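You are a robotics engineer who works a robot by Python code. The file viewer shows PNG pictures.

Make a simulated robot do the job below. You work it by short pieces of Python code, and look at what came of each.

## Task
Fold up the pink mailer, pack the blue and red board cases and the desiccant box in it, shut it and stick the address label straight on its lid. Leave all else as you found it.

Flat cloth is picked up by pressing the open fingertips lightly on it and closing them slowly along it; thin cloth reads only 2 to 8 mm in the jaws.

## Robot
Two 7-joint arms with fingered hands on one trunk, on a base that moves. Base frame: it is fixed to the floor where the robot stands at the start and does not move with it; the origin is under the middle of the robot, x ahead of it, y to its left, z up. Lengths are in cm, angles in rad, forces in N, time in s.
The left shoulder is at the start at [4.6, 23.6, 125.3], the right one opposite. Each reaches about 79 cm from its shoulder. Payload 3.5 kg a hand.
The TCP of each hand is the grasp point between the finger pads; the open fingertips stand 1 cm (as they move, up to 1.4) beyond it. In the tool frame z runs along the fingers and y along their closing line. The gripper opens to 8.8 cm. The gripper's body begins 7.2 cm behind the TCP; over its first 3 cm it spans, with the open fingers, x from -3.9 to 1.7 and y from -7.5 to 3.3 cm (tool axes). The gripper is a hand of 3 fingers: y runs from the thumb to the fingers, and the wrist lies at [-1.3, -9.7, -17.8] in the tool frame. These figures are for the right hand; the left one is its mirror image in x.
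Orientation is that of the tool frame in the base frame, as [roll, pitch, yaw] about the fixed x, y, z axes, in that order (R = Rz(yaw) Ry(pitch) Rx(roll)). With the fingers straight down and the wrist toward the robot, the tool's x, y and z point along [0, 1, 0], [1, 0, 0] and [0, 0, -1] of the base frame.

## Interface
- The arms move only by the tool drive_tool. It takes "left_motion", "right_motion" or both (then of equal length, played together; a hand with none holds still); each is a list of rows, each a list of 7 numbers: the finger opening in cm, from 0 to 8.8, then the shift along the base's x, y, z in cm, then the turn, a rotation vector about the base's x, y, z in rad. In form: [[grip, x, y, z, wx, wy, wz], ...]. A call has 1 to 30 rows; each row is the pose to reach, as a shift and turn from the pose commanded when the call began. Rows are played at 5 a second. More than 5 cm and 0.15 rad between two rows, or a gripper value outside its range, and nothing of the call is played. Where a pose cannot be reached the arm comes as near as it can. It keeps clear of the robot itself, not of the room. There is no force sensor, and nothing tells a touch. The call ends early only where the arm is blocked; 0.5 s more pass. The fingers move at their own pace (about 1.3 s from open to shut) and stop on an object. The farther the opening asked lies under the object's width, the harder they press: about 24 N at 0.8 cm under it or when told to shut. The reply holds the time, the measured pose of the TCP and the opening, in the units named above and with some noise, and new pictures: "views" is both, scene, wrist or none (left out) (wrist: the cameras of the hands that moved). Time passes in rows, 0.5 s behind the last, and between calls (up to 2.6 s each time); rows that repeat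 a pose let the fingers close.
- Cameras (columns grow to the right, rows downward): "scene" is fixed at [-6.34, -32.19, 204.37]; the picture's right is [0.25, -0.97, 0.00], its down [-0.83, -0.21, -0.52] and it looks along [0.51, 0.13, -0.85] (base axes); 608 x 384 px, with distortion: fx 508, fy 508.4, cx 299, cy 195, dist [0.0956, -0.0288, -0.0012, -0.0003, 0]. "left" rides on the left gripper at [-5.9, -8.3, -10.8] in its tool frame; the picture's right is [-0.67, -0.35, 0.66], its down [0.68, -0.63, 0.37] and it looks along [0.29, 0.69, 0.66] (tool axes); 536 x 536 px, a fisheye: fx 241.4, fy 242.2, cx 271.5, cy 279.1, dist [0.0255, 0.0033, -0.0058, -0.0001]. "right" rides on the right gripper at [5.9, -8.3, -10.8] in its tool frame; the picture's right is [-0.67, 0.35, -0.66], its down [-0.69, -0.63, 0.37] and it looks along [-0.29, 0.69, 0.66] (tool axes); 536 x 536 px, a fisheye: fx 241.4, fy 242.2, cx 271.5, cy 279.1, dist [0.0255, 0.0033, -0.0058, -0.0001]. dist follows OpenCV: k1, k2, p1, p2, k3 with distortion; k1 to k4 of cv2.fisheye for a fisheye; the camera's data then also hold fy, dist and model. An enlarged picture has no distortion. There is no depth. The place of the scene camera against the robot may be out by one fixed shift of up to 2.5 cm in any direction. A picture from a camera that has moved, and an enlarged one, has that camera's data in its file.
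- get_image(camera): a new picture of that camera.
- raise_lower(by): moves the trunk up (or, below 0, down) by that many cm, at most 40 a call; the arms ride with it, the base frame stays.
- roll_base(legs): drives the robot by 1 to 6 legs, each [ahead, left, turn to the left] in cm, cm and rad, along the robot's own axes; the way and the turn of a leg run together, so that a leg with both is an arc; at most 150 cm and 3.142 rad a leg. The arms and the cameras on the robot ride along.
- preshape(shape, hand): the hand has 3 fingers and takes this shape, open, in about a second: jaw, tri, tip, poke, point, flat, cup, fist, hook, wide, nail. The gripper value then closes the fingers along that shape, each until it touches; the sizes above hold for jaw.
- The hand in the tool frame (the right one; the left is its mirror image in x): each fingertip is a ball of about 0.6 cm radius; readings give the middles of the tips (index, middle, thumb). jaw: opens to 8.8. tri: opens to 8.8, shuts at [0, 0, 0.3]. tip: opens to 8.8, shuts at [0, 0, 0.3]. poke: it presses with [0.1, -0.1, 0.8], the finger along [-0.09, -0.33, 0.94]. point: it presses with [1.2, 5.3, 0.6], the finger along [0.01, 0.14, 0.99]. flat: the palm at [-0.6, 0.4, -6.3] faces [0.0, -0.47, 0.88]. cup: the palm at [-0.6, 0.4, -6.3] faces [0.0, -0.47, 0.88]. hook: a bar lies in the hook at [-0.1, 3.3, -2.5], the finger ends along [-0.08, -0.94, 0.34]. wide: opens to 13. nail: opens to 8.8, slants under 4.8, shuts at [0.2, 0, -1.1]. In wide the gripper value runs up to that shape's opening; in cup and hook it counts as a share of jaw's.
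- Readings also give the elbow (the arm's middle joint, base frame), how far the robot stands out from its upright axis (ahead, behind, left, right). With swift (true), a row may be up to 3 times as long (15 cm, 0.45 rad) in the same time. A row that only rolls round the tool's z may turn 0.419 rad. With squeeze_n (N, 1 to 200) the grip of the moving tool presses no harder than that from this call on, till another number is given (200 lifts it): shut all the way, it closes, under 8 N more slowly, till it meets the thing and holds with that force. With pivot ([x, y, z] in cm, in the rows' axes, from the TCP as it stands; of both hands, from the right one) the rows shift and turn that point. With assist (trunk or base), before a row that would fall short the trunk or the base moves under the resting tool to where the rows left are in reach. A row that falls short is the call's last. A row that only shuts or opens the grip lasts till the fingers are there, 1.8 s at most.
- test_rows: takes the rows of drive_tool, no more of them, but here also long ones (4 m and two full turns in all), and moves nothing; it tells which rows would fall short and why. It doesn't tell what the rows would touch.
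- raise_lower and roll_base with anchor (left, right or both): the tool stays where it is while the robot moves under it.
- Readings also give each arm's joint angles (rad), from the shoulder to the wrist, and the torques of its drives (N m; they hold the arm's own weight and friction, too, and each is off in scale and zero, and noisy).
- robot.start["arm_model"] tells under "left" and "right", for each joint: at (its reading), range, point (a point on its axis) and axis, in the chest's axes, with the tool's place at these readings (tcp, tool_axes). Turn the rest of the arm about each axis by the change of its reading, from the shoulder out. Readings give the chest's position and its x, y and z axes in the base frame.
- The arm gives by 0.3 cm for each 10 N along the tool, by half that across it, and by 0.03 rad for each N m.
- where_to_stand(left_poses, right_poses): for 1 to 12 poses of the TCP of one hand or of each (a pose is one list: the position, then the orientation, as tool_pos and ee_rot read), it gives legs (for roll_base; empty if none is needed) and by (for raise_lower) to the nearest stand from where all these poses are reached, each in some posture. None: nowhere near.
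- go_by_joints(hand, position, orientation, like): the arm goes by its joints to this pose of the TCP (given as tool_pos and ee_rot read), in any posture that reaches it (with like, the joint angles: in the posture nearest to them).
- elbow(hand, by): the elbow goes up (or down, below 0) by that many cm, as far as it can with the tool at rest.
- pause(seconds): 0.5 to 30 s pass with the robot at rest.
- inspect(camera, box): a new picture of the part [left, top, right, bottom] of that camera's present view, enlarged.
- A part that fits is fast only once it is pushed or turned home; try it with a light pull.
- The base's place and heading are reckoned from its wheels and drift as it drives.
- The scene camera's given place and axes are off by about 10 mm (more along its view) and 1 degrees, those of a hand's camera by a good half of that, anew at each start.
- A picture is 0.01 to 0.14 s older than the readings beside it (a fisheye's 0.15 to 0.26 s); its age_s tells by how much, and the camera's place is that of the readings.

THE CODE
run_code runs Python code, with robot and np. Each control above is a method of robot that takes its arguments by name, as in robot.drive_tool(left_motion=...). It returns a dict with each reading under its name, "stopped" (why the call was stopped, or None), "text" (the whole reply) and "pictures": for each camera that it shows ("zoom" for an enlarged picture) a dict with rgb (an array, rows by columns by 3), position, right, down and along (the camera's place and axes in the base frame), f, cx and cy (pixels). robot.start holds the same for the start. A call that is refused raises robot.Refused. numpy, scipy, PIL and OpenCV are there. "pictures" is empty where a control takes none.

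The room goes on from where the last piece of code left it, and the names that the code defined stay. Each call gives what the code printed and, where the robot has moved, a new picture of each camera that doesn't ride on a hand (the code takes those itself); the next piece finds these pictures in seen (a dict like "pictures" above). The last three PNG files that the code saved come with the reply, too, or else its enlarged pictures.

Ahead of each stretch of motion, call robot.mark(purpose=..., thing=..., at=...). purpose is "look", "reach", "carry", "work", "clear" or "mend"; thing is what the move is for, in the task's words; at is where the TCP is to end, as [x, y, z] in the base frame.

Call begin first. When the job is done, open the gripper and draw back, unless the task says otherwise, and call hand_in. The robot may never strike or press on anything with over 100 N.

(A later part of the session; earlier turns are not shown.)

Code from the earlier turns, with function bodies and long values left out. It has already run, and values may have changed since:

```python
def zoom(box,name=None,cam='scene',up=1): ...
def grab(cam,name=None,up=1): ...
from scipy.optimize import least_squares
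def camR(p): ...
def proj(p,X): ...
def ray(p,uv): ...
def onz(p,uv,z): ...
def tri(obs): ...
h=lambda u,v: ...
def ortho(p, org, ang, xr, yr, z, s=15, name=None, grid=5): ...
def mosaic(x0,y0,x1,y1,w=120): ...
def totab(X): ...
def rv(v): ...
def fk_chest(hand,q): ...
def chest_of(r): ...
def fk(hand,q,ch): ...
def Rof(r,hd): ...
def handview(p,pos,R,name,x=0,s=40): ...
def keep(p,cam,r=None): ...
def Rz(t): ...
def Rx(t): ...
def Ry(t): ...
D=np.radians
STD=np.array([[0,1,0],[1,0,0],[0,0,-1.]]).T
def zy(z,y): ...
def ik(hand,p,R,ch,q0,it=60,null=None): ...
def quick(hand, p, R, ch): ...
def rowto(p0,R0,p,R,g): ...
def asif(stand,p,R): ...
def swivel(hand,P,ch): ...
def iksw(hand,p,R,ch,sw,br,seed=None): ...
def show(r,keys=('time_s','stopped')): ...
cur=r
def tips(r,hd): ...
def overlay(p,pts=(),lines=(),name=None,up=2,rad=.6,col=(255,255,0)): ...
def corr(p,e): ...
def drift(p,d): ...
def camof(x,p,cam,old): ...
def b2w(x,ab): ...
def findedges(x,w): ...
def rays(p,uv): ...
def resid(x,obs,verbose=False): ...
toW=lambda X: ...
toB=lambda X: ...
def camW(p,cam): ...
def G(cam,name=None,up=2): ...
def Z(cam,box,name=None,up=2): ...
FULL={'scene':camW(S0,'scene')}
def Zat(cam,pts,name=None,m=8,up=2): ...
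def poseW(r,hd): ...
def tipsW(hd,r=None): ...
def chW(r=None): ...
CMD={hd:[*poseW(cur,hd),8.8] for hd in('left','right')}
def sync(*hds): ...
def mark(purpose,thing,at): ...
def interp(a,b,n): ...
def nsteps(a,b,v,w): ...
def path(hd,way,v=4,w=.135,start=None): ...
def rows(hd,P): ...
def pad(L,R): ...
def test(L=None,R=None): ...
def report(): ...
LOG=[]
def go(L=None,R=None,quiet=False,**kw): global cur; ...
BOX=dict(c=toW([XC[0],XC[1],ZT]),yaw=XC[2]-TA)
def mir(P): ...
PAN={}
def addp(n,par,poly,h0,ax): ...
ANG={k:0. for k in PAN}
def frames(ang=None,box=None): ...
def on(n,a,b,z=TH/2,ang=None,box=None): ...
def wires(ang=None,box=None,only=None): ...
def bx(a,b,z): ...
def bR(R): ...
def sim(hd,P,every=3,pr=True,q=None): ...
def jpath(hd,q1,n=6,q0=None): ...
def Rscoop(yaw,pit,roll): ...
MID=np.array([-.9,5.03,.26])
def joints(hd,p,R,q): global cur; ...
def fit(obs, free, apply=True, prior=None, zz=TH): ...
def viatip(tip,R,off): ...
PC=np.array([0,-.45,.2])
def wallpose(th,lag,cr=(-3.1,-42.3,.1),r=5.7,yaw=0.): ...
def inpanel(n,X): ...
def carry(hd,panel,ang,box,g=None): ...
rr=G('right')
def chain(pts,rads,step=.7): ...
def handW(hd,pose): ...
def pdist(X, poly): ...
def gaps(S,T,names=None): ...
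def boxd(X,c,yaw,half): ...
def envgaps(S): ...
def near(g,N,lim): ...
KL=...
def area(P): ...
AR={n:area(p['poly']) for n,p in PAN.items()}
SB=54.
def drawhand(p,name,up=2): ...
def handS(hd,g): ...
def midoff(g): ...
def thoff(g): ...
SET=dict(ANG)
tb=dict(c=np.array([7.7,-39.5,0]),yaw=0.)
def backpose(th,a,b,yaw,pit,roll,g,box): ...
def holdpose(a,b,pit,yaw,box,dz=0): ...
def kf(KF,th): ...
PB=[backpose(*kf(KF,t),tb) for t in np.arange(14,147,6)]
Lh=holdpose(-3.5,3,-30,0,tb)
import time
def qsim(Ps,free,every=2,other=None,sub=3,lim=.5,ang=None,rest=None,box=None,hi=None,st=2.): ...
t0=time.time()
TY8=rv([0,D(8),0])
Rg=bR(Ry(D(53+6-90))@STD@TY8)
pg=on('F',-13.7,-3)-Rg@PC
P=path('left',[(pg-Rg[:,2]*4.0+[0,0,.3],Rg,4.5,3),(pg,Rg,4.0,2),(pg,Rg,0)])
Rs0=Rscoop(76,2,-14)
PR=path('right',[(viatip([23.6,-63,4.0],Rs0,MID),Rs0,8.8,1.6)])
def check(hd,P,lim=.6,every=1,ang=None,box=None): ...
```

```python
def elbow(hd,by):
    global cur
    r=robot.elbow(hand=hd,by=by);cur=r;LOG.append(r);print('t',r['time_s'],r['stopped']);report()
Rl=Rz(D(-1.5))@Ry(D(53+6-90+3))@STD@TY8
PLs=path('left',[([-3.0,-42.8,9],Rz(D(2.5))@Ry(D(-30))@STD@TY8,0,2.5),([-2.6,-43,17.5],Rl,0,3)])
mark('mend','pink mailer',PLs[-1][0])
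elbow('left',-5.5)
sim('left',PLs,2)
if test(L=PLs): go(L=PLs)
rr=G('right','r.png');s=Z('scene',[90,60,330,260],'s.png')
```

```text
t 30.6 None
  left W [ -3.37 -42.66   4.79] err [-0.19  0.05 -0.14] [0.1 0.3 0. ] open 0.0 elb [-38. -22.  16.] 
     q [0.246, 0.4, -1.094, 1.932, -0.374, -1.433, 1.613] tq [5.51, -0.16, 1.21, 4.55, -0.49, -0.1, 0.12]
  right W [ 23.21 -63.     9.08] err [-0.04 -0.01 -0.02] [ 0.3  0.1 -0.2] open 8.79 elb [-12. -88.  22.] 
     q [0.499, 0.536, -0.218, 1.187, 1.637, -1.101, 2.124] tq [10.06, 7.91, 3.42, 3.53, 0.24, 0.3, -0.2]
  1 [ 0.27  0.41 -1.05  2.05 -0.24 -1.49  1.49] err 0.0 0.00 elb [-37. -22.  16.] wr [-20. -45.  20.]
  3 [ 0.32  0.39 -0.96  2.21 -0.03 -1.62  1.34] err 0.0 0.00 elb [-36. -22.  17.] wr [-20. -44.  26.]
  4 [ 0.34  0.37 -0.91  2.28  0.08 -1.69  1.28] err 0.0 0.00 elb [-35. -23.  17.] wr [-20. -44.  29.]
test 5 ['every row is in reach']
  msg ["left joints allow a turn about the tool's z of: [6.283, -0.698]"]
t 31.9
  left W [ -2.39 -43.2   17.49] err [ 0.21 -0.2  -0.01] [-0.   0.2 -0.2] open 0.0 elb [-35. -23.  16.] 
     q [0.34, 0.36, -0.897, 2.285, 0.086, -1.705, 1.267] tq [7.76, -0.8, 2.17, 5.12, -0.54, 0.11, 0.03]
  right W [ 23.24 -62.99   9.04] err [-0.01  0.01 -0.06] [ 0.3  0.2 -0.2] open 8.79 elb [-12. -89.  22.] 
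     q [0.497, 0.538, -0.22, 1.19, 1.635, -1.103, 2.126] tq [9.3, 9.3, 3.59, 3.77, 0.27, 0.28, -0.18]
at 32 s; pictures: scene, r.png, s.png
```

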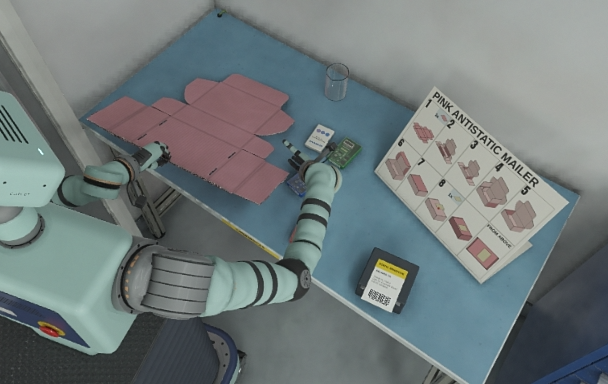

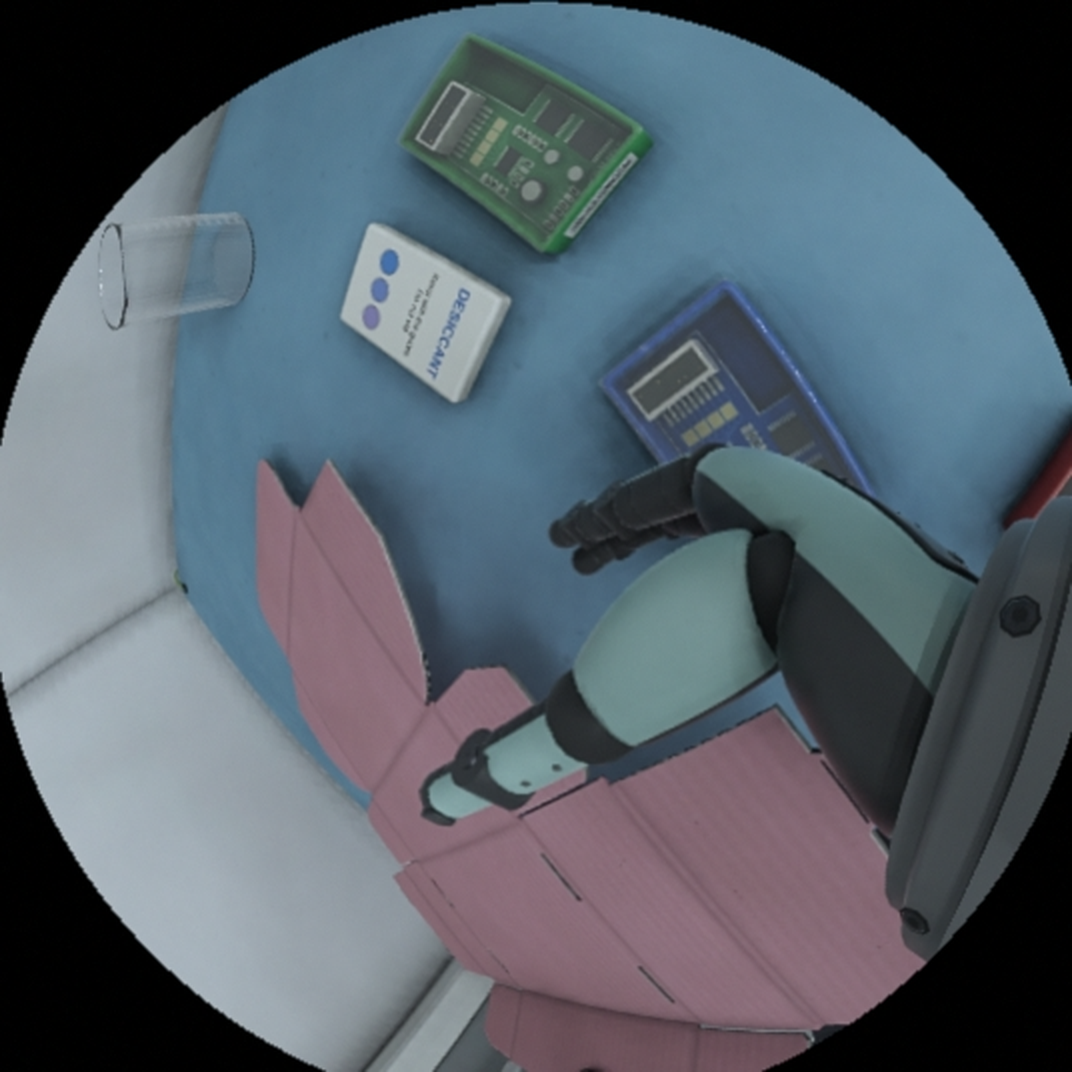

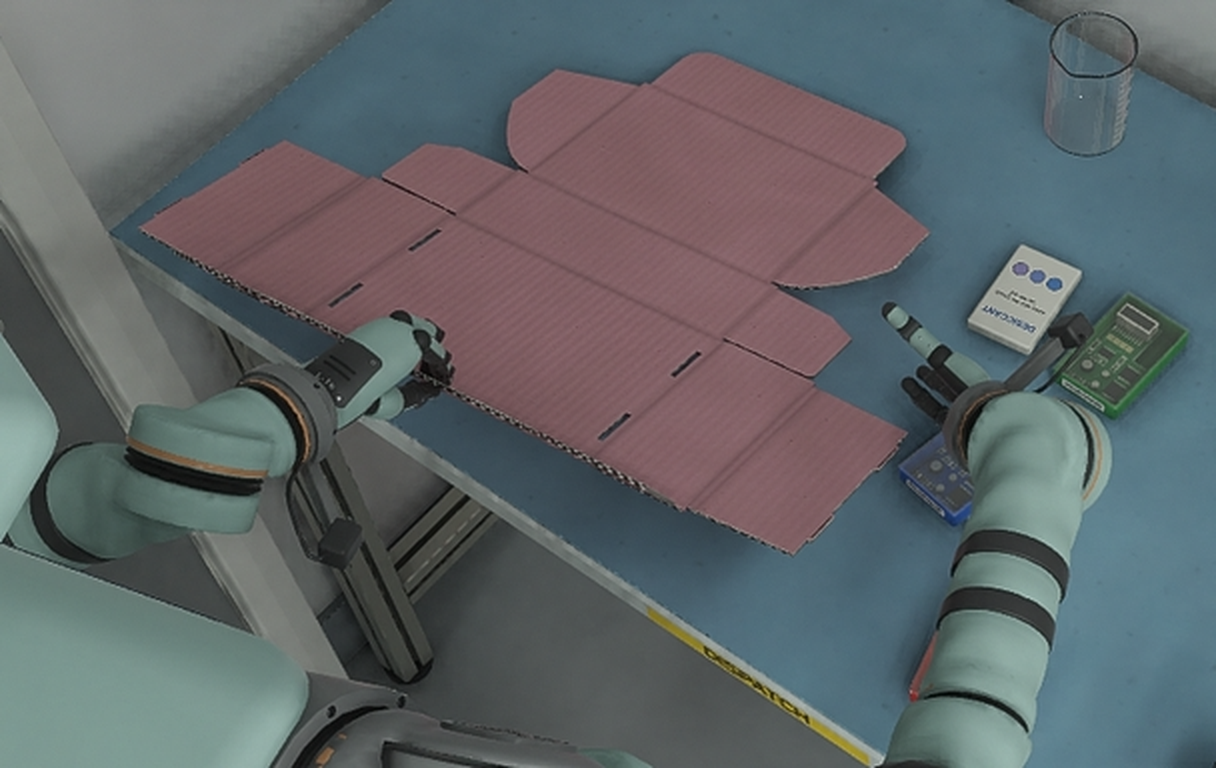

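```python
obs=[(s,(929,233),'wR',28.55,-18.33),(s,(556,69),'wL',28.55,18.33),(s,(774,284),'lid',15.95,-11.5),(s,(527,171),'lid',15.95,11.5),(s,(724,340),'base',8.25,-12.3),(s,(456,214),'base',8.25,12.3),(s,(283,141),'iL',7.52,28.72),(s,(850,339),'eBR',14.05,-20.05),(s,(907,433),'iR',7.52,-28.72),(s,(793,554),'iR',-7.52,-28.72),(s,(140,228),'iL',-7.52,28.72),
(rr,(329,459),'wR',28.55,-18.33),(rr,(429,704),'lid',15.95,-11.5),(rr,(520,816),'base',8.25,-12.3),(rr,(777,708),'iR',7.52,-28.72),(rr,(504,668),'eBR',14.05,-20.05),(rr,(395,876),'iL',7.52,28.72),(rr,(698,1026),'base',-8.25,-12.3),(rr,(370,810),'lid',15.95,11.5),(rr,(486,1031),'eFL',-14.05,20.05)]
fit(obs,['n','l','z','yaw','pitch','roll','F','B','lid'])
print('notch',on('lid',17,-11.5,0),'ear',on('eBR',14.05,-20.05,0),'wing',on('wR',20,-16.7,0),'far',on('tuck',38.7,0,0),'pinch',inpanel('F',tipsW('left')))
```

```text
{'n': 7.7, 'l': -39.3, 'z': 9.2, 'yaw': 4.7, 'pitch': 16.3, 'roll': -2.1, 'F': 45.1, 'B': 2.8, 'lid': 0.6}
res [0.21 0.06 0.33 0.08 0.22 0.17 0.13 0.22 0.24 0.18 0.25 0.03 0.29 0.2  0.17 0.1  0.34 0.18 1.51 0.01]
notch [ 25.13 -49.37   5.29] ear [ 23.06 -58.12   6.27] wing [ 28.53 -54.3    4.8 ] far [ 45.15 -36.14   0.05] pinch [[-14.12  -3.69   1.  ]
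 [-14.12  -2.44   0.97]
 [-14.15  -3.24   0.07]]
at 32 s; pictures: none, as the robot has not moved
```

```python
Rs1=Rscoop(78,-5,-12)
PR=path('right',[(viatip([24.2,-57,2.4],Rscoop(77,0,-13),MID),Rscoop(77,0,-13),8.8,3),(viatip([25.3,-48.4,1.8],Rs1,MID),Rs1,8.8,2.5)])
check('right',PR,1.0);sim('right',PR,2);test(R=PR)
print(inpanel('lid',PR[-1][0]+Rs1@MID))
```

```text
right 1 iR/palm 0.9 
   right 2 iR/palm 0.7 
   right 3 iR/palm 1.0 
   right 4 eBR/thenar 1.0 iR/flange 0.6 
   right 5 eBR/palm -0.3 iR/flange 0.4 
   right 6 eBR/palm -1.2 iR/flange 0.2 
  1 [ 0.56  0.45 -0.24  1.07  1.62 -1.06  2.06] err 0.0 0.00 elb [-11. -85.  22.] wr [ 16. -76.  17.]
  3 [ 0.63  0.37 -0.24  0.94  1.61 -1.01  1.99] err 0.0 0.00 elb [ -9. -82.  22.] wr [ 17. -72.  16.]
  5 [ 0.72  0.27 -0.23  0.77  1.64 -0.96  1.86] err 0.0 0.00 elb [ -8. -78.  23.] wr [ 18. -68.  15.]
  6 [ 0.78  0.22 -0.2   0.65  1.67 -0.94  1.77] err 0.0 0.00 elb [ -7. -76.  24.] wr [ 18. -66.  14.]
test 7 ['every row is in reach']
[ 18.02 -10.42  -3.31]
at 32 s; pictures: scene
```

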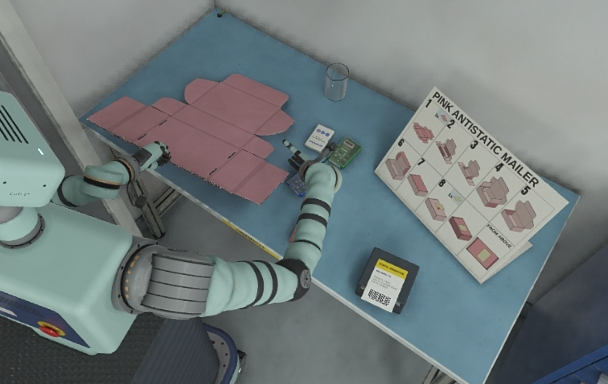

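```python
def tiltbox(u): return dict(c=np.array([7.7,-39.3,9.2*u]),yaw=D(4.7),pitch=D(16.3*u),roll=D(-2.1*u))
Ra=Rscoop(77,0,-13);Rs1=Rscoop(79,-4,-10)
tipsR=[[23.9,-60.3,3.2],[24.3,-57.3,2.4],[24.9,-54.5,1.9],[25.4,-52,1.6],[25.7,-50,1.5],[25.9,-48.6,1.5]];us=[1,.92,.8,.68,.57,.48]
RR=[Ra,Ra,Ra,Rs1,Rs1,Rs1]
PR=[(viatip(t,R,MID),R,8.8) for t,R in zip(tipsR,RR)]
for i,(ps,u) in enumerate(zip(PR,us)):
    check('right',[ps],.9,ang={'B':2.8*u,'lid':.6},box=tiltbox(u));print(i)
# left: from the present pose down to the resting wall
Rend=Rz(D(-1.5))@Ry(D(53+6-90))@STD@TY8
pend=np.array([-3.4,-43.0,5.05])
a_=tuple(CMD['left']);PLs=[]
for u in us+[.34,.2,.08,0]:
    PLs.append(interp(a_,(pend,Rend,0),100)[max(0,int(round((1-u)*100))-1)])
PR+=[(PR[-1][0]+np.array([0,-d,0]),Rs1,8.8) for d in(.2,.7,1.3,1.6)]
test(L=PLs,R=PR);sim('left',PLs,3);
```

```text
0
1
2
   right 0 eBR/palm 0.2 wR/index 0.9 table/middle 1.0
3
   right 0 lid/index 0.7 eBR/palm -1.2 wR/index -0.1 table/middle 0.9
4
   right 0 B/middle 0.6 lid/index -0.2 eBR/middle -0.9 wR/index -0.8 table/middle 0.9
5
test 10 ['every row is in reach']
  2 [ 0.32  0.4  -0.96  2.23 -0.01 -1.61  1.32] err 0.0 0.00 elb [-36. -22.  17.] wr [-20. -44.  26.]
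  5 [ 0.29  0.44 -1.03  2.13 -0.16 -1.48  1.41] err 0.0 0.00 elb [-37. -21.  17.] wr [-20. -44.  22.]
  8 [ 0.27  0.46 -1.1   1.99 -0.33 -1.34  1.53] err 0.0 0.00 elb [-38. -21.  17.] wr [-21. -44.  16.]
  9 [ 0.27  0.46 -1.11  1.96 -0.37 -1.32  1.56] err 0.0 0.00 elb [-38. -21.  17.] wr [-21. -44.  15.]
at 32 s; pictures: scene
```

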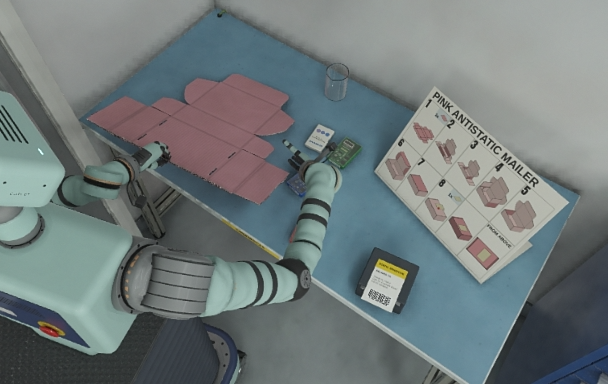

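```python
Ra=Rscoop(80,0,-14);Rs1=Rscoop(83,-3,-14)
tipsR=[[24.4,-60.3,3.2],[25.2,-57.3,2.4],[25.9,-54.6,1.9],[26.4,-52.4,1.6],[26.7,-50.6,1.5],[26.8,-49.6,1.5]];us=[1,.94,.85,.76,.68,.6]
RR=[Rscoop(78,1,-14),Ra,Ra,Rs1,Rs1,Rs1]
PR=[(viatip(t,R,MID),R,8.8) for t,R in zip(tipsR,RR)]
for i,(ps,u) in enumerate(list(zip(PR,us))+[(PR[-1],.52)]):
    print(i,end='');check('right',[ps],.9,ang={'B':2.8*u,'lid':.6},box=tiltbox(u))
PLs=[interp(a_,(pend,Rend,0),100)[max(0,int(round((1-u)*100))-1)] for u in us+[.45,.3,.15,.05,0]]
test(L=PLs,R=PR);sim('right',PR,3);
```

```text
0123   right 0  table/middle 1.0
4   right 0 eBR/palm 0.0 wR/index 0.1 table/middle 0.9
5   right 0 lid/index 0.4 eBR/palm 0.0 wR/index -0.6 table/middle 0.9
6   right 0 lid/index 0.1 eBR/palm 0.1 wR/index -0.8 table/middle 0.9
test 11 ['every row is in reach']
  2 [ 0.73  0.34 -0.23  0.77  1.67 -1.05  1.85] err 0.0 0.00 elb [ -8. -80.  24.] wr [ 19. -72.  16.]
  5 [ 1.01  0.21 -0.12  0.19  1.82 -1.03  1.43] err 0.2 0.01 elb [ -4. -73.  29.] wr [ 20. -68.  15.]
at 32 s; pictures: scene
```

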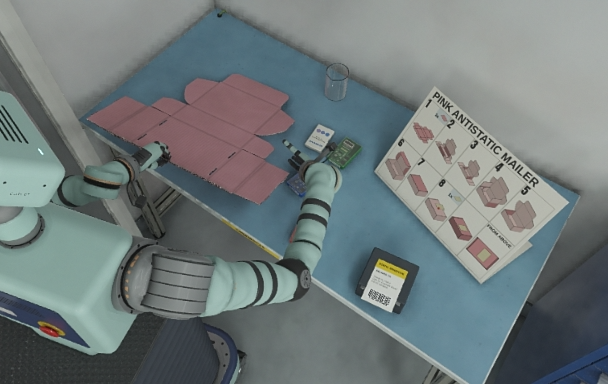

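```python
def trunk(by,anchor='both'):
    global cur
    r=robot.raise_lower(by=by,anchor=anchor) if anchor else robot.raise_lower(by=by)
    cur=r;LOG.append(r);print('t',r['time_s'],r['stopped'],chW()[0],np.degrees(np.arcsin(-chW()[1][2,0])));report()
mark('reach','pink mailer lid',PR[-1][0])
trunk(-6)
sim('right',PR,3);sim('left',PLs,4)
Ra=Rscoop(81,0,-14);Rs1=Rscoop(85,-5,-12)
RR=[Rscoop(78,1,-14),Ra,Ra,Rs1,Rs1,Rs1]
PR=[(viatip(t,R,MID),R,8.8) for t,R in zip(tipsR,RR)]
us=[1,.96,.9,.82,.75,.68]
PLs=[interp(a_,(pend,Rend,0),100)[max(0,int(round((1-u)*100))-1)] for u in us+[.52,.35,.18,.06,0]]
for i,(ps,u) in enumerate(zip(PR,us)):
    print(i,end='');check('right',[ps],.9,ang={'B':2.8*u,'lid':.6},box=tiltbox(u))
test(L=PLs,R=PR)
```

```text
t 33.6 None [-39.1  -57.08  37.87] 6.269201140741038
  left W [ -2.23 -43.01  17.52] err [ 0.37 -0.01  0.02] [-0.   0.1 -0. ] open 0.0 elb [-32. -27.   9.] 
     q [0.401, 0.211, -0.789, 2.435, 0.223, -1.969, 1.157] tq [6.55, -1.57, 1.07, 3.35, -0.47, 0.26, 0.02]
  right W [ 23.22 -63.03   9.1 ] err [-0.03 -0.03 -0.  ] [ 0.3  0.1 -0.2] open 8.79 elb [-10. -91.  17.] 
     q [0.508, 0.67, -0.218, 1.464, 1.635, -1.166, 2.393] tq [8.91, 9.1, 4.43, 3.26, 0.28, 0.44, -0.22]
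  2 [ 0.69  0.48 -0.28  1.16  1.61 -1.11  2.21] err 0.0 0.00 elb [ -7. -84.  17.] wr [ 19. -72.  16.]
  5 [ 0.8   0.37 -0.28  0.94  1.66 -1.08  2.04] err 0.0 0.00 elb [ -5. -80.  18.] wr [ 21. -68.  15.]
  3 [ 0.36  0.31 -0.87  2.39  0.11 -1.83  1.22] err 0.0 0.00 elb [-33. -24.  10.] wr [-20. -44.  25.]
  7 [ 0.32  0.42 -0.99  2.28 -0.09 -1.61  1.35] err 0.0 0.00 elb [-36. -21.  10.] wr [-20. -44.  19.]
  10 [ 0.3   0.46 -1.05  2.19 -0.23 -1.5   1.44] err 0.0 0.00 elb [-37. -20.  10.] wr [-21. -44.  15.]
0123   right 0  table/middle 0.9
4   right 0 eBR/palm 0.5 wR/index 0.5 table/middle 0.8
5   right 0 lid/index 0.8 eBR/palm 0.2 wR/index -0.1 table/middle 0.8
test 11 ['every row is in reach']
at 34 s; pictures: scene
```

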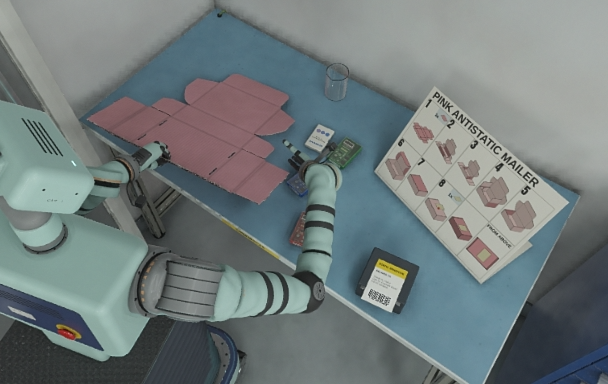

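```python
go(L=PLs,R=PR)
rr=G('right','r.png');s=Z('scene',[90,60,330,260],'s.png');ll=G('left','l.png')
```

```text
msg ["left joints allow a turn about the tool's z of: [2.269, -0.873]", "right joints allow a turn about the tool's z of: [0.349, -0.873]"]
t 36.1
  left W [ -3.23 -43.02   5.16] err [ 0.17 -0.02  0.11] [-0.2  0.1  0.1] open 0.0 elb [-37. -21.  10.] 
     q [0.291, 0.454, -1.04, 2.192, -0.223, -1.497, 1.421] tq [4.57, 0.39, 1.92, 4.48, -0.29, -0.05, 0.01]
  right W [ 26.54 -50.41   6.56] err [-0.04 -0.12 -0.01] [0.  0.3 0. ] open 8.75 elb [ -5. -79.  19.] 
     q [0.833, 0.365, -0.257, 0.864, 1.766, -1.147, 1.977] tq [12.84, 5.83, 2.9, 3.73, 0.45, 0.33, -0.26]
at 36 s; pictures: scene, r.png, s.png, l.png
```

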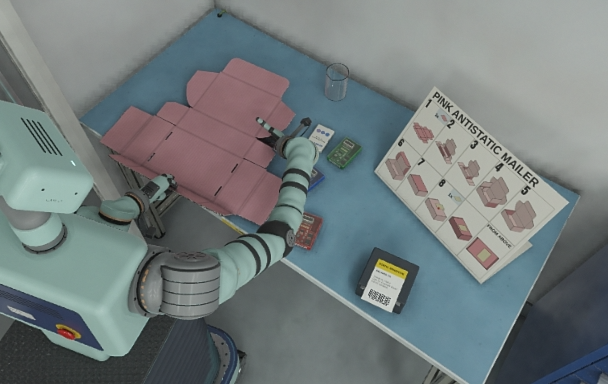

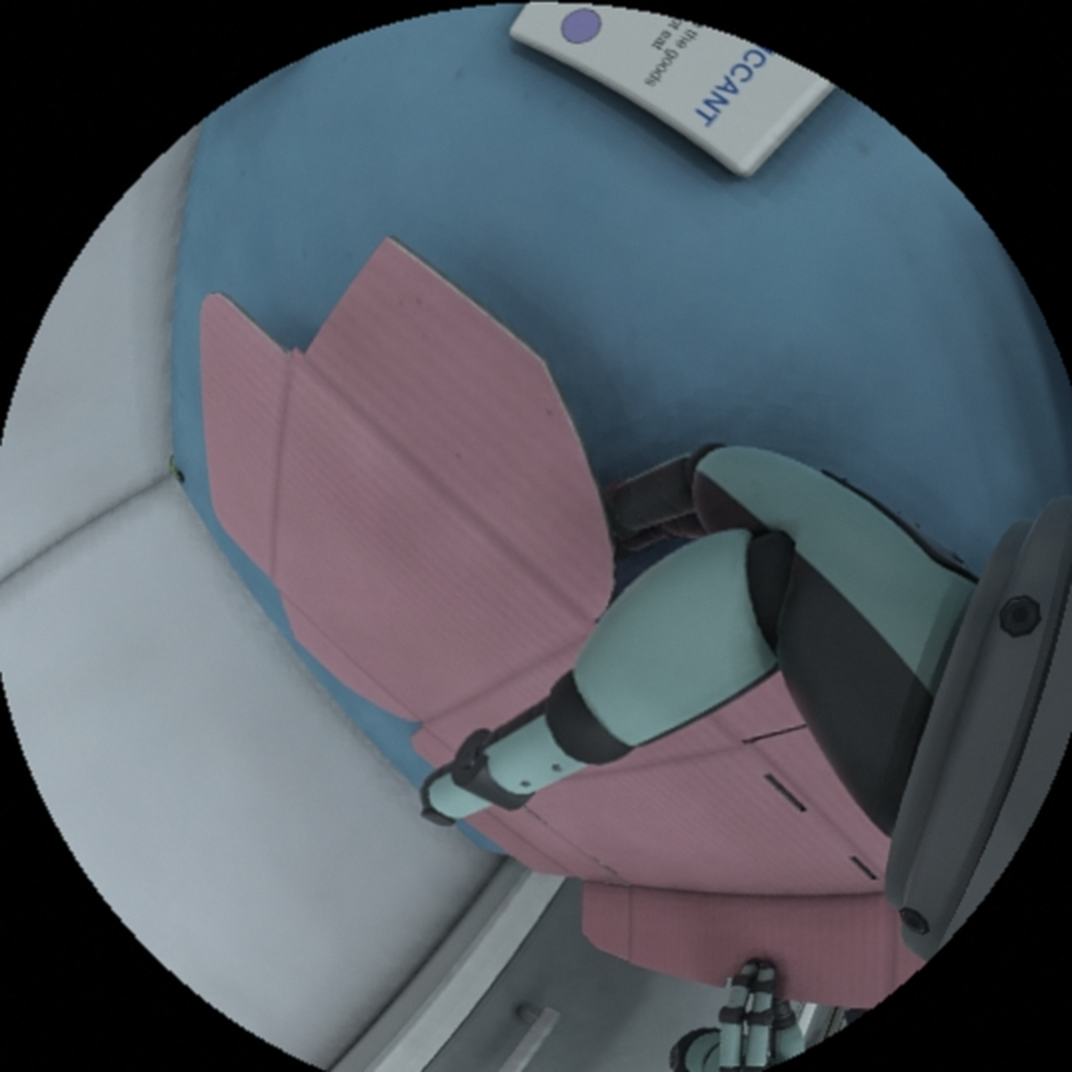

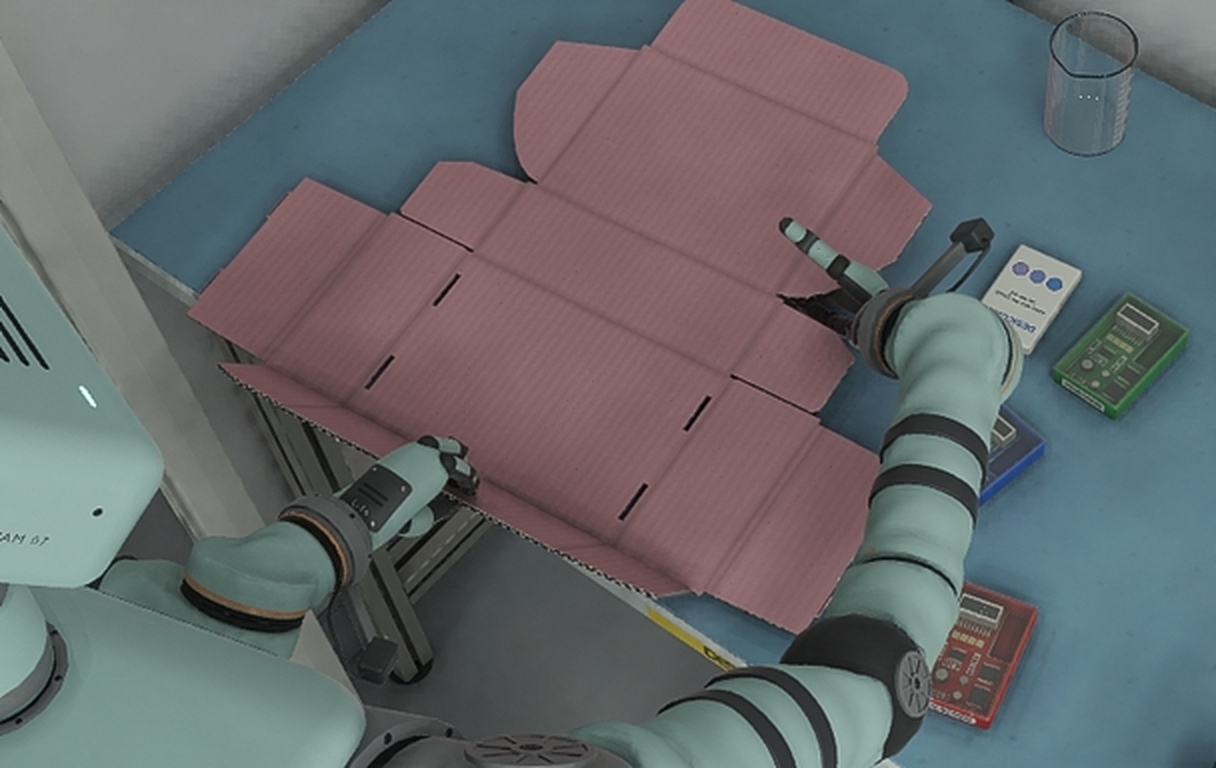

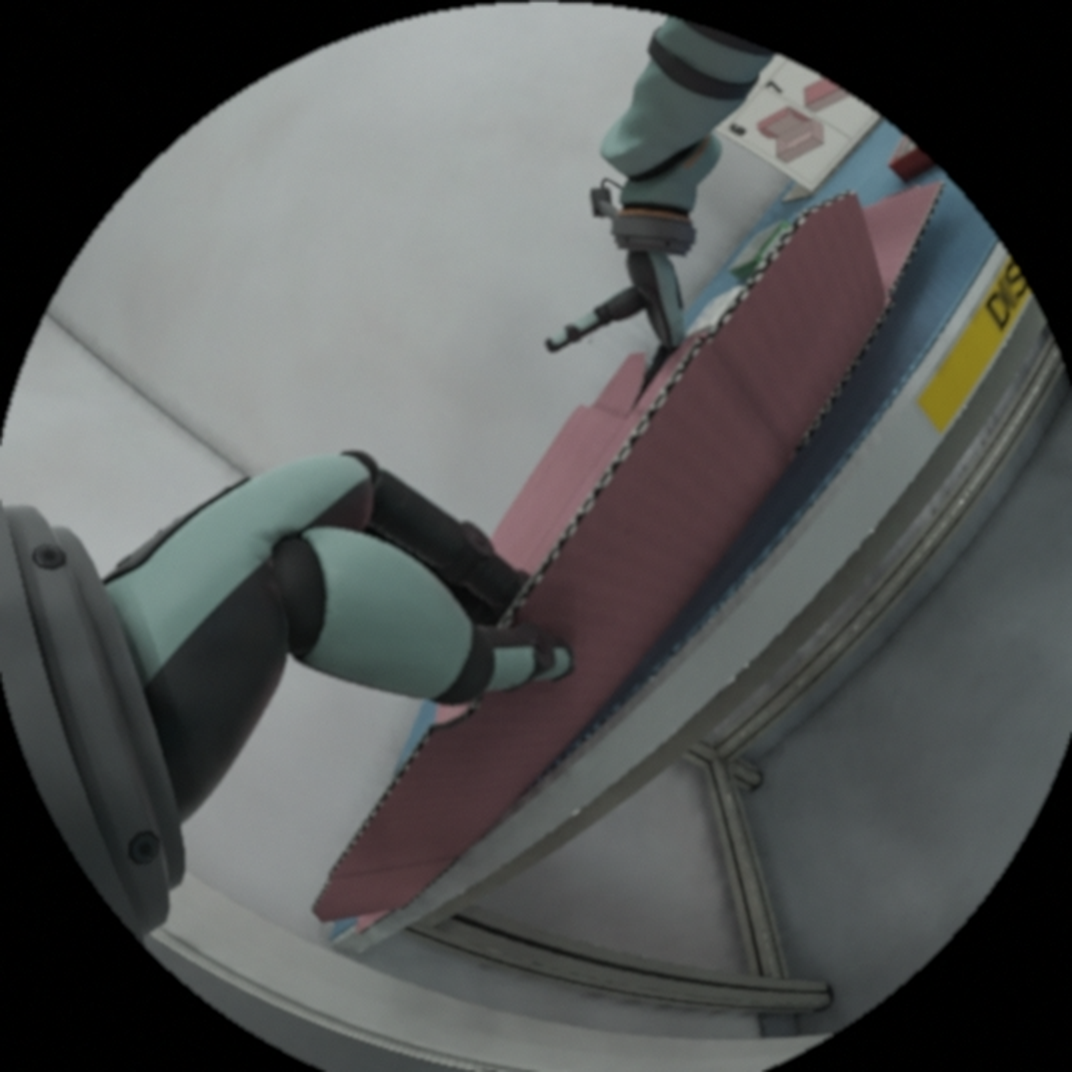

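```python
BOX.update(pitch=0,roll=0);BOX['c'][2]=.5;ANG['F']=53
obs=[(s,(932,205),'wR',28.55,-18.33),(s,(555,41),'wL',28.55,18.33),(s,(778,295),'lid',15.95,-11.5),(s,(536,182),'lid',15.95,11.5),(s,(731,375),'base',8.25,-12.3),(s,(473,250),'base',8.25,12.3),(s,(305,178),'iL',7.52,28.72),(s,(188,313),'iL',-7.52,28.72),(s,(702,595),'oR',-8.17,-20.45),(s,(219,365),'eFL',-14.05,20.05),
(rr,(389,236),'wR',28.55,-18.33),(rr,(545,362),'wR',22.75,-18.33),(rr,(596,622),'lid',15.95,-11.5),(rr,(743,742),'base',8.25,-12.3),(rr,(421,722),'lid',15.95,11.5),(rr,(582,933),'eFL',-14.05,20.05),(rr,(296,348),'lid',31.5,-11.5),(rr,(629,886),'base',-8.25,12.3),
(ll,(943,183),'iR',-7.52,-28.72),(ll,(855,194),'eFR',-14.05,-20.05,0),(ll,(313,912),'eFL',-14.05,20.05,0),(ll,(797,455),'base',-8.25,-12.3,0)]
fit(obs,['n','l','z','yaw','pitch','roll','F','B','lid','wR'])
print(inpanel('lid',tipsW('right')))
fb=dict(c=np.array([*BOX['c'][:2],0]),yaw=BOX['yaw'])
Lh=holdpose(-3.6,2.5,-28,0,fb)
p0,R0_=CMD['left'][:2]
P=path('left',[(p0,R0_,3),(p0-R0_[:,2]*2.6+[0,0,.4],R0_,3,2.7),(p0+[-.5,1.5,5.5],Lh[1],2,3),(Lh[0]+[-1.5,0,8],Lh[1],0,3),(Lh[0]+[0,0,2],Lh[1],0,3),(Lh[0]+[0,0,.3],Lh[1],0,1)])
check('left',P,.8);sim('left',P,3);test(L=P)
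```

```text
{'n': 8.1, 'l': -39.3, 'z': 1.2, 'yaw': 5.4, 'pitch': -5.6, 'roll': -1.3, 'F': 59.3, 'B': -1.3, 'lid': 2.4, 'wR': 4.8}
res [0.26 0.31 0.15 0.23 0.04 0.11 0.03 0.35 0.05 0.38 0.4  0.33 0.08 0.01 0.3  0.18 0.25 0.14 0.12 0.05 0.65 0.56]
[[ 18.89 -12.42  -1.34]
 [ 17.52 -12.04  -1.52]
 [ 17.41 -13.05   8.48]]
   left 11 base/thumb 0.4 
   left 12 base/thumb -0.5 table/thumb 0.5
  2 [ 0.27  0.44 -1.03  2.28 -0.19 -1.57  1.37] err 0.0 0.00 elb [-38. -21.  10.] wr [-22. -44.  18.]
  5 [ 0.32  0.45 -0.82  2.3   0.07 -1.58  1.35] err 0.0 0.00 elb [-36. -20.  11.] wr [-18. -40.  21.]
  8 [ 0.41  0.51 -0.78  2.1   0.08 -1.36  1.35] err 0.0 0.00 elb [-34. -18.  12.] wr [-13. -37.  18.]
  11 [ 0.4   0.5  -0.84  1.94 -0.06 -1.2   1.41] err 0.0 0.00 elb [-34. -19.  12.] wr [-12. -37.  14.]
  12 [ 0.4   0.5  -0.85  1.91 -0.09 -1.18  1.42] err 0.0 0.00 elb [-34. -19.  12.] wr [-12. -37.  13.]
test 13 ['every row is in reach']
at 36 s; pictures: scene
```

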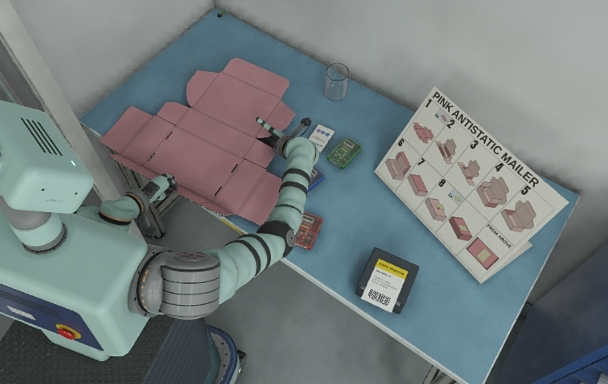

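```python
def force(hd,r,r0):
    q=r[hd+'_joint angles'];p,R,P_,A=fk(hd,q,chW(r));J=np.cross(A,p-P_)/100
    return np.linalg.lstsq(J,-(np.array(r[hd+'_joint torques'])-np.array(r0[hd+'_joint torques'])),rcond=None)[0]
mark('reach','pink mailer base',Lh[0])
go(L=P[:-1]+[(Lh[0]+[0,0,.7],Lh[1],0)]);r0=cur
print(tipsW('left'))
mark('work','pink mailer base',Lh[0])
go(L=[(Lh[0]+[0,0,-.25],Lh[1],0)])
print(tipsW('left'),force('left',cur,r0),cur['left_fingertips'])
rr=G('right','r.png');s=Z('scene',[90,60,330,260],'s.png');ll=G('left','l.png')
```

```text
msg ["left joints allow a turn about the tool's z of: [4.014, -0.873]"]
t 40.4
  left W [  5.04 -37.05   1.97] err [ 0.25  0.09 -0.06] [-0.2 -0.  -0. ] open 0.0 elb [-34. -19.  11.] 
     q [0.398, 0.503, -0.843, 1.939, -0.068, -1.196, 1.415] tq [8.0, 1.36, 2.37, 4.45, -0.46, 0.19, 0.04]
  right W [ 26.56 -50.38   6.53] err [-0.01 -0.09 -0.04] [-0.1  0.2  0.1] open 8.4 elb [ -5. -79.  19.] 
     q [0.831, 0.367, -0.257, 0.873, 1.765, -1.147, 1.983] tq [12.79, 5.98, 2.84, 3.83, 0.4, 0.33, -0.21]
[[  5.25 -37.6    1.73]
 [  5.11 -36.15   1.64]
 [  5.08 -36.96   1.94]]
  msg ["left joints allow a turn about the tool's z of: [4.189, -0.873]"]
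t 41.3
  left W [  4.93 -37.21   1.33] err [ 0.14 -0.07  0.25] [-0.1 -0.3  0.1] open 0.0 elb [-34. -19.  12.] 
     q [0.391, 0.501, -0.848, 1.92, -0.098, -1.169, 1.424] tq [4.56, 1.73, 0.38, 1.42, 0.7, -0.14, -0.03]
  right W [ 26.5  -50.45   6.52] err [-0.07 -0.16 -0.05] [-0.   0.2 -0. ] open 8.53 elb [ -5. -79.  19.] 
     q [0.831, 0.365, -0.257, 0.869, 1.766, -1.147, 1.979] tq [13.78, 5.97, 3.48, 4.3, 0.65, 0.52, -0.27]
[[  4.93 -37.73   1.09]
 [  5.18 -36.33   1.21]
 [  5.08 -37.12   1.45]] [-1.08  0.73  8.87] [[-0.51, -0.16, 0.19], [0.86, 0.24, 0.26], [0.08, 0.19, -0.03]]
at 41 s; pictures: scene, r.png, s.png, l.png
```

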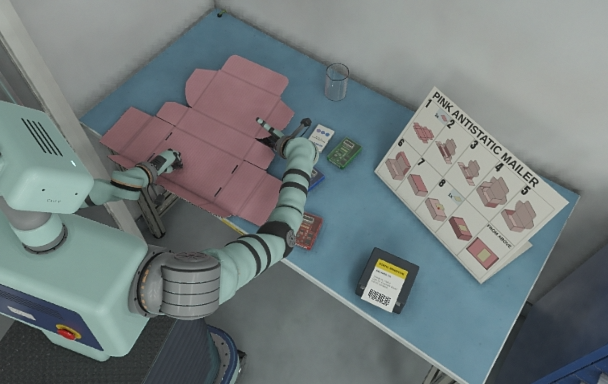

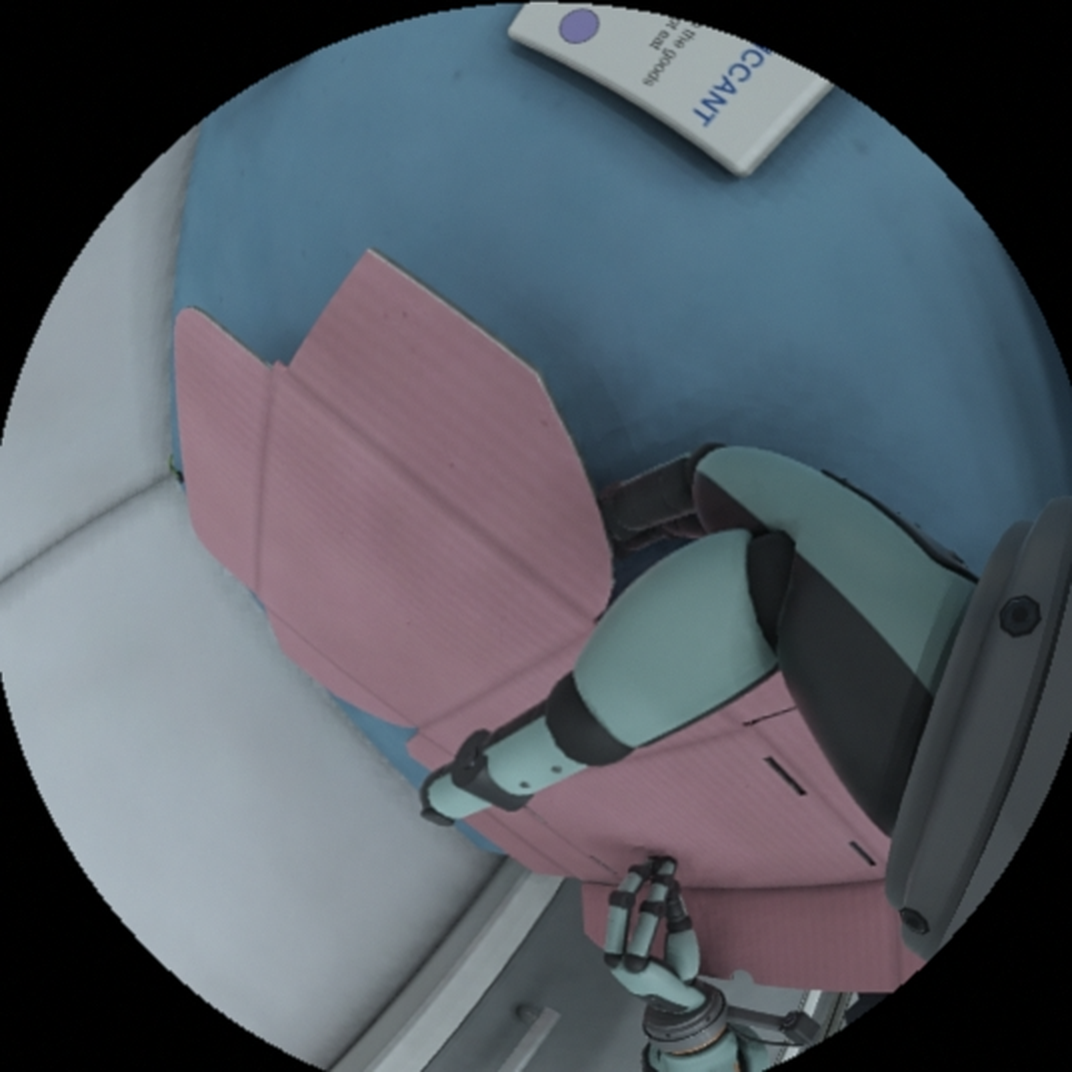

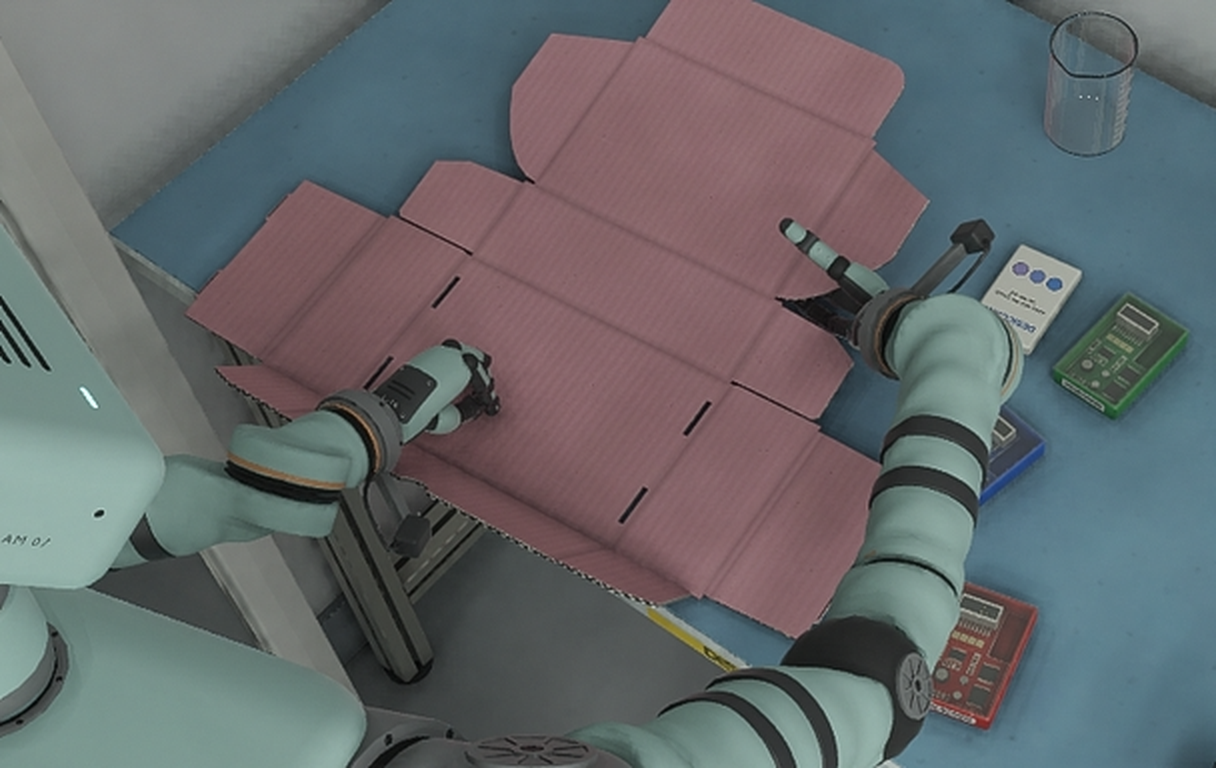

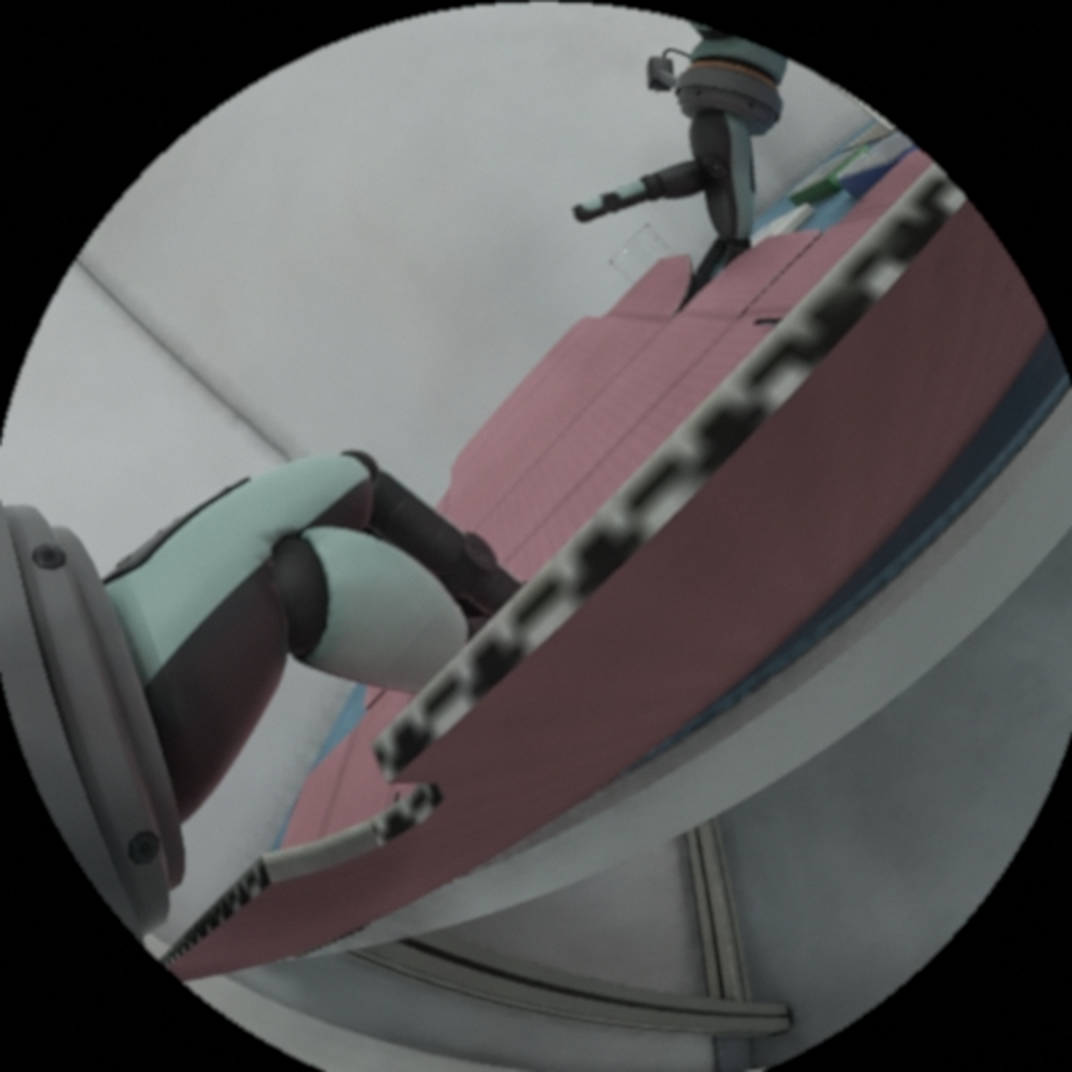

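```python
print(cur['right_fingertips'],LOG[-3]['right_fingertips'],tipsW('right'))
obs=[(s,(928,202),'wR',28.55,-18.33),(s,(552,33),'wL',28.55,18.33),(s,(775,297),'lid',15.95,-11.5),(s,(534,182),'lid',15.95,11.5),(s,(732,381),'base',8.25,-12.3),(s,(472,253),'base',8.25,12.3),(s,(304,180),'iL',7.52,28.72),(s,(187,315),'iL',-7.52,28.72),(s,(703,598),'oR',-8.17,-20.45),(s,(217,367),'eFL',-14.05,20.05),
(rr,(370,249),'wR',28.55,-18.33),(rr,(541,378),'wR',22.75,-18.33),(rr,(596,620),'lid',15.95,-11.5),(rr,(744,725),'base',8.25,-12.3),(rr,(415,728),'lid',15.95,11.5),(rr,(583,934),'eFL',-14.05,20.05),(rr,(277,361),'lid',31.5,-11.5),(rr,(767,757),'base',5.95,-11.95),(rr,(803,794),'base',2.65,-11.95),(rr,(874,864),'base',-5.95,-11.95),
(ll,(677,311),'lid',15.95,-11.5),(ll,(742,316),'base',8.25,-12.3),(ll,(820,232),'oR',8.17,-20.45),(ll,(385,748),'F',-15.8,-1.05,.1),(ll,(265,872),'F',-15.8,1.05,.1)]
fit(obs,['n','l','z','yaw','pitch','roll','F','B','lid','wR'])
print(inpanel('lid',tipsW('right')),inpanel('base',tipsW('left')))
overlay(Z('left',[330,130,520,400]),lines=wires(),name='l.png');drawhand(Z('left',[290,20,420,170]),'c.png')
```

```text
[[0.45, 4.17, 0.43], [-0.9, 5.03, 0.26], [0.04, -4.97, 0.12]] [[0.53, 4.96, 0.16], [-0.9, 5.03, 0.26], [0.04, -4.97, 0.12]] [[ 27.85 -49.79   2.58]
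 [ 26.71 -49.76   1.45]
 [ 25.5  -50.66  11.39]]
{'n': 8.1, 'l': -39.2, 'z': 0.5, 'yaw': 5.3, 'pitch': -4.6, 'roll': -0.1, 'F': 55.0, 'B': 5.9, 'lid': -0.1, 'wR': 6.6}
res [0.28 0.11 0.1  0.06 0.11 0.07 0.05 0.32 0.23 0.3  0.39 0.42 0.06 0.08 0.06 0.21 0.18 0.11 0.17 0.2  1.04 0.48 0.67 0.32 0.11]
[[ 18.8  -12.42  -0.55]
 [ 17.48 -12.28  -1.45]
 [ 18.01 -13.09   8.55]] [[-2.95  1.72  0.84]
 [-2.56  3.09  0.93]
 [-2.72  2.31  1.18]]
at 41 s; pictures: l.png, c.png
```

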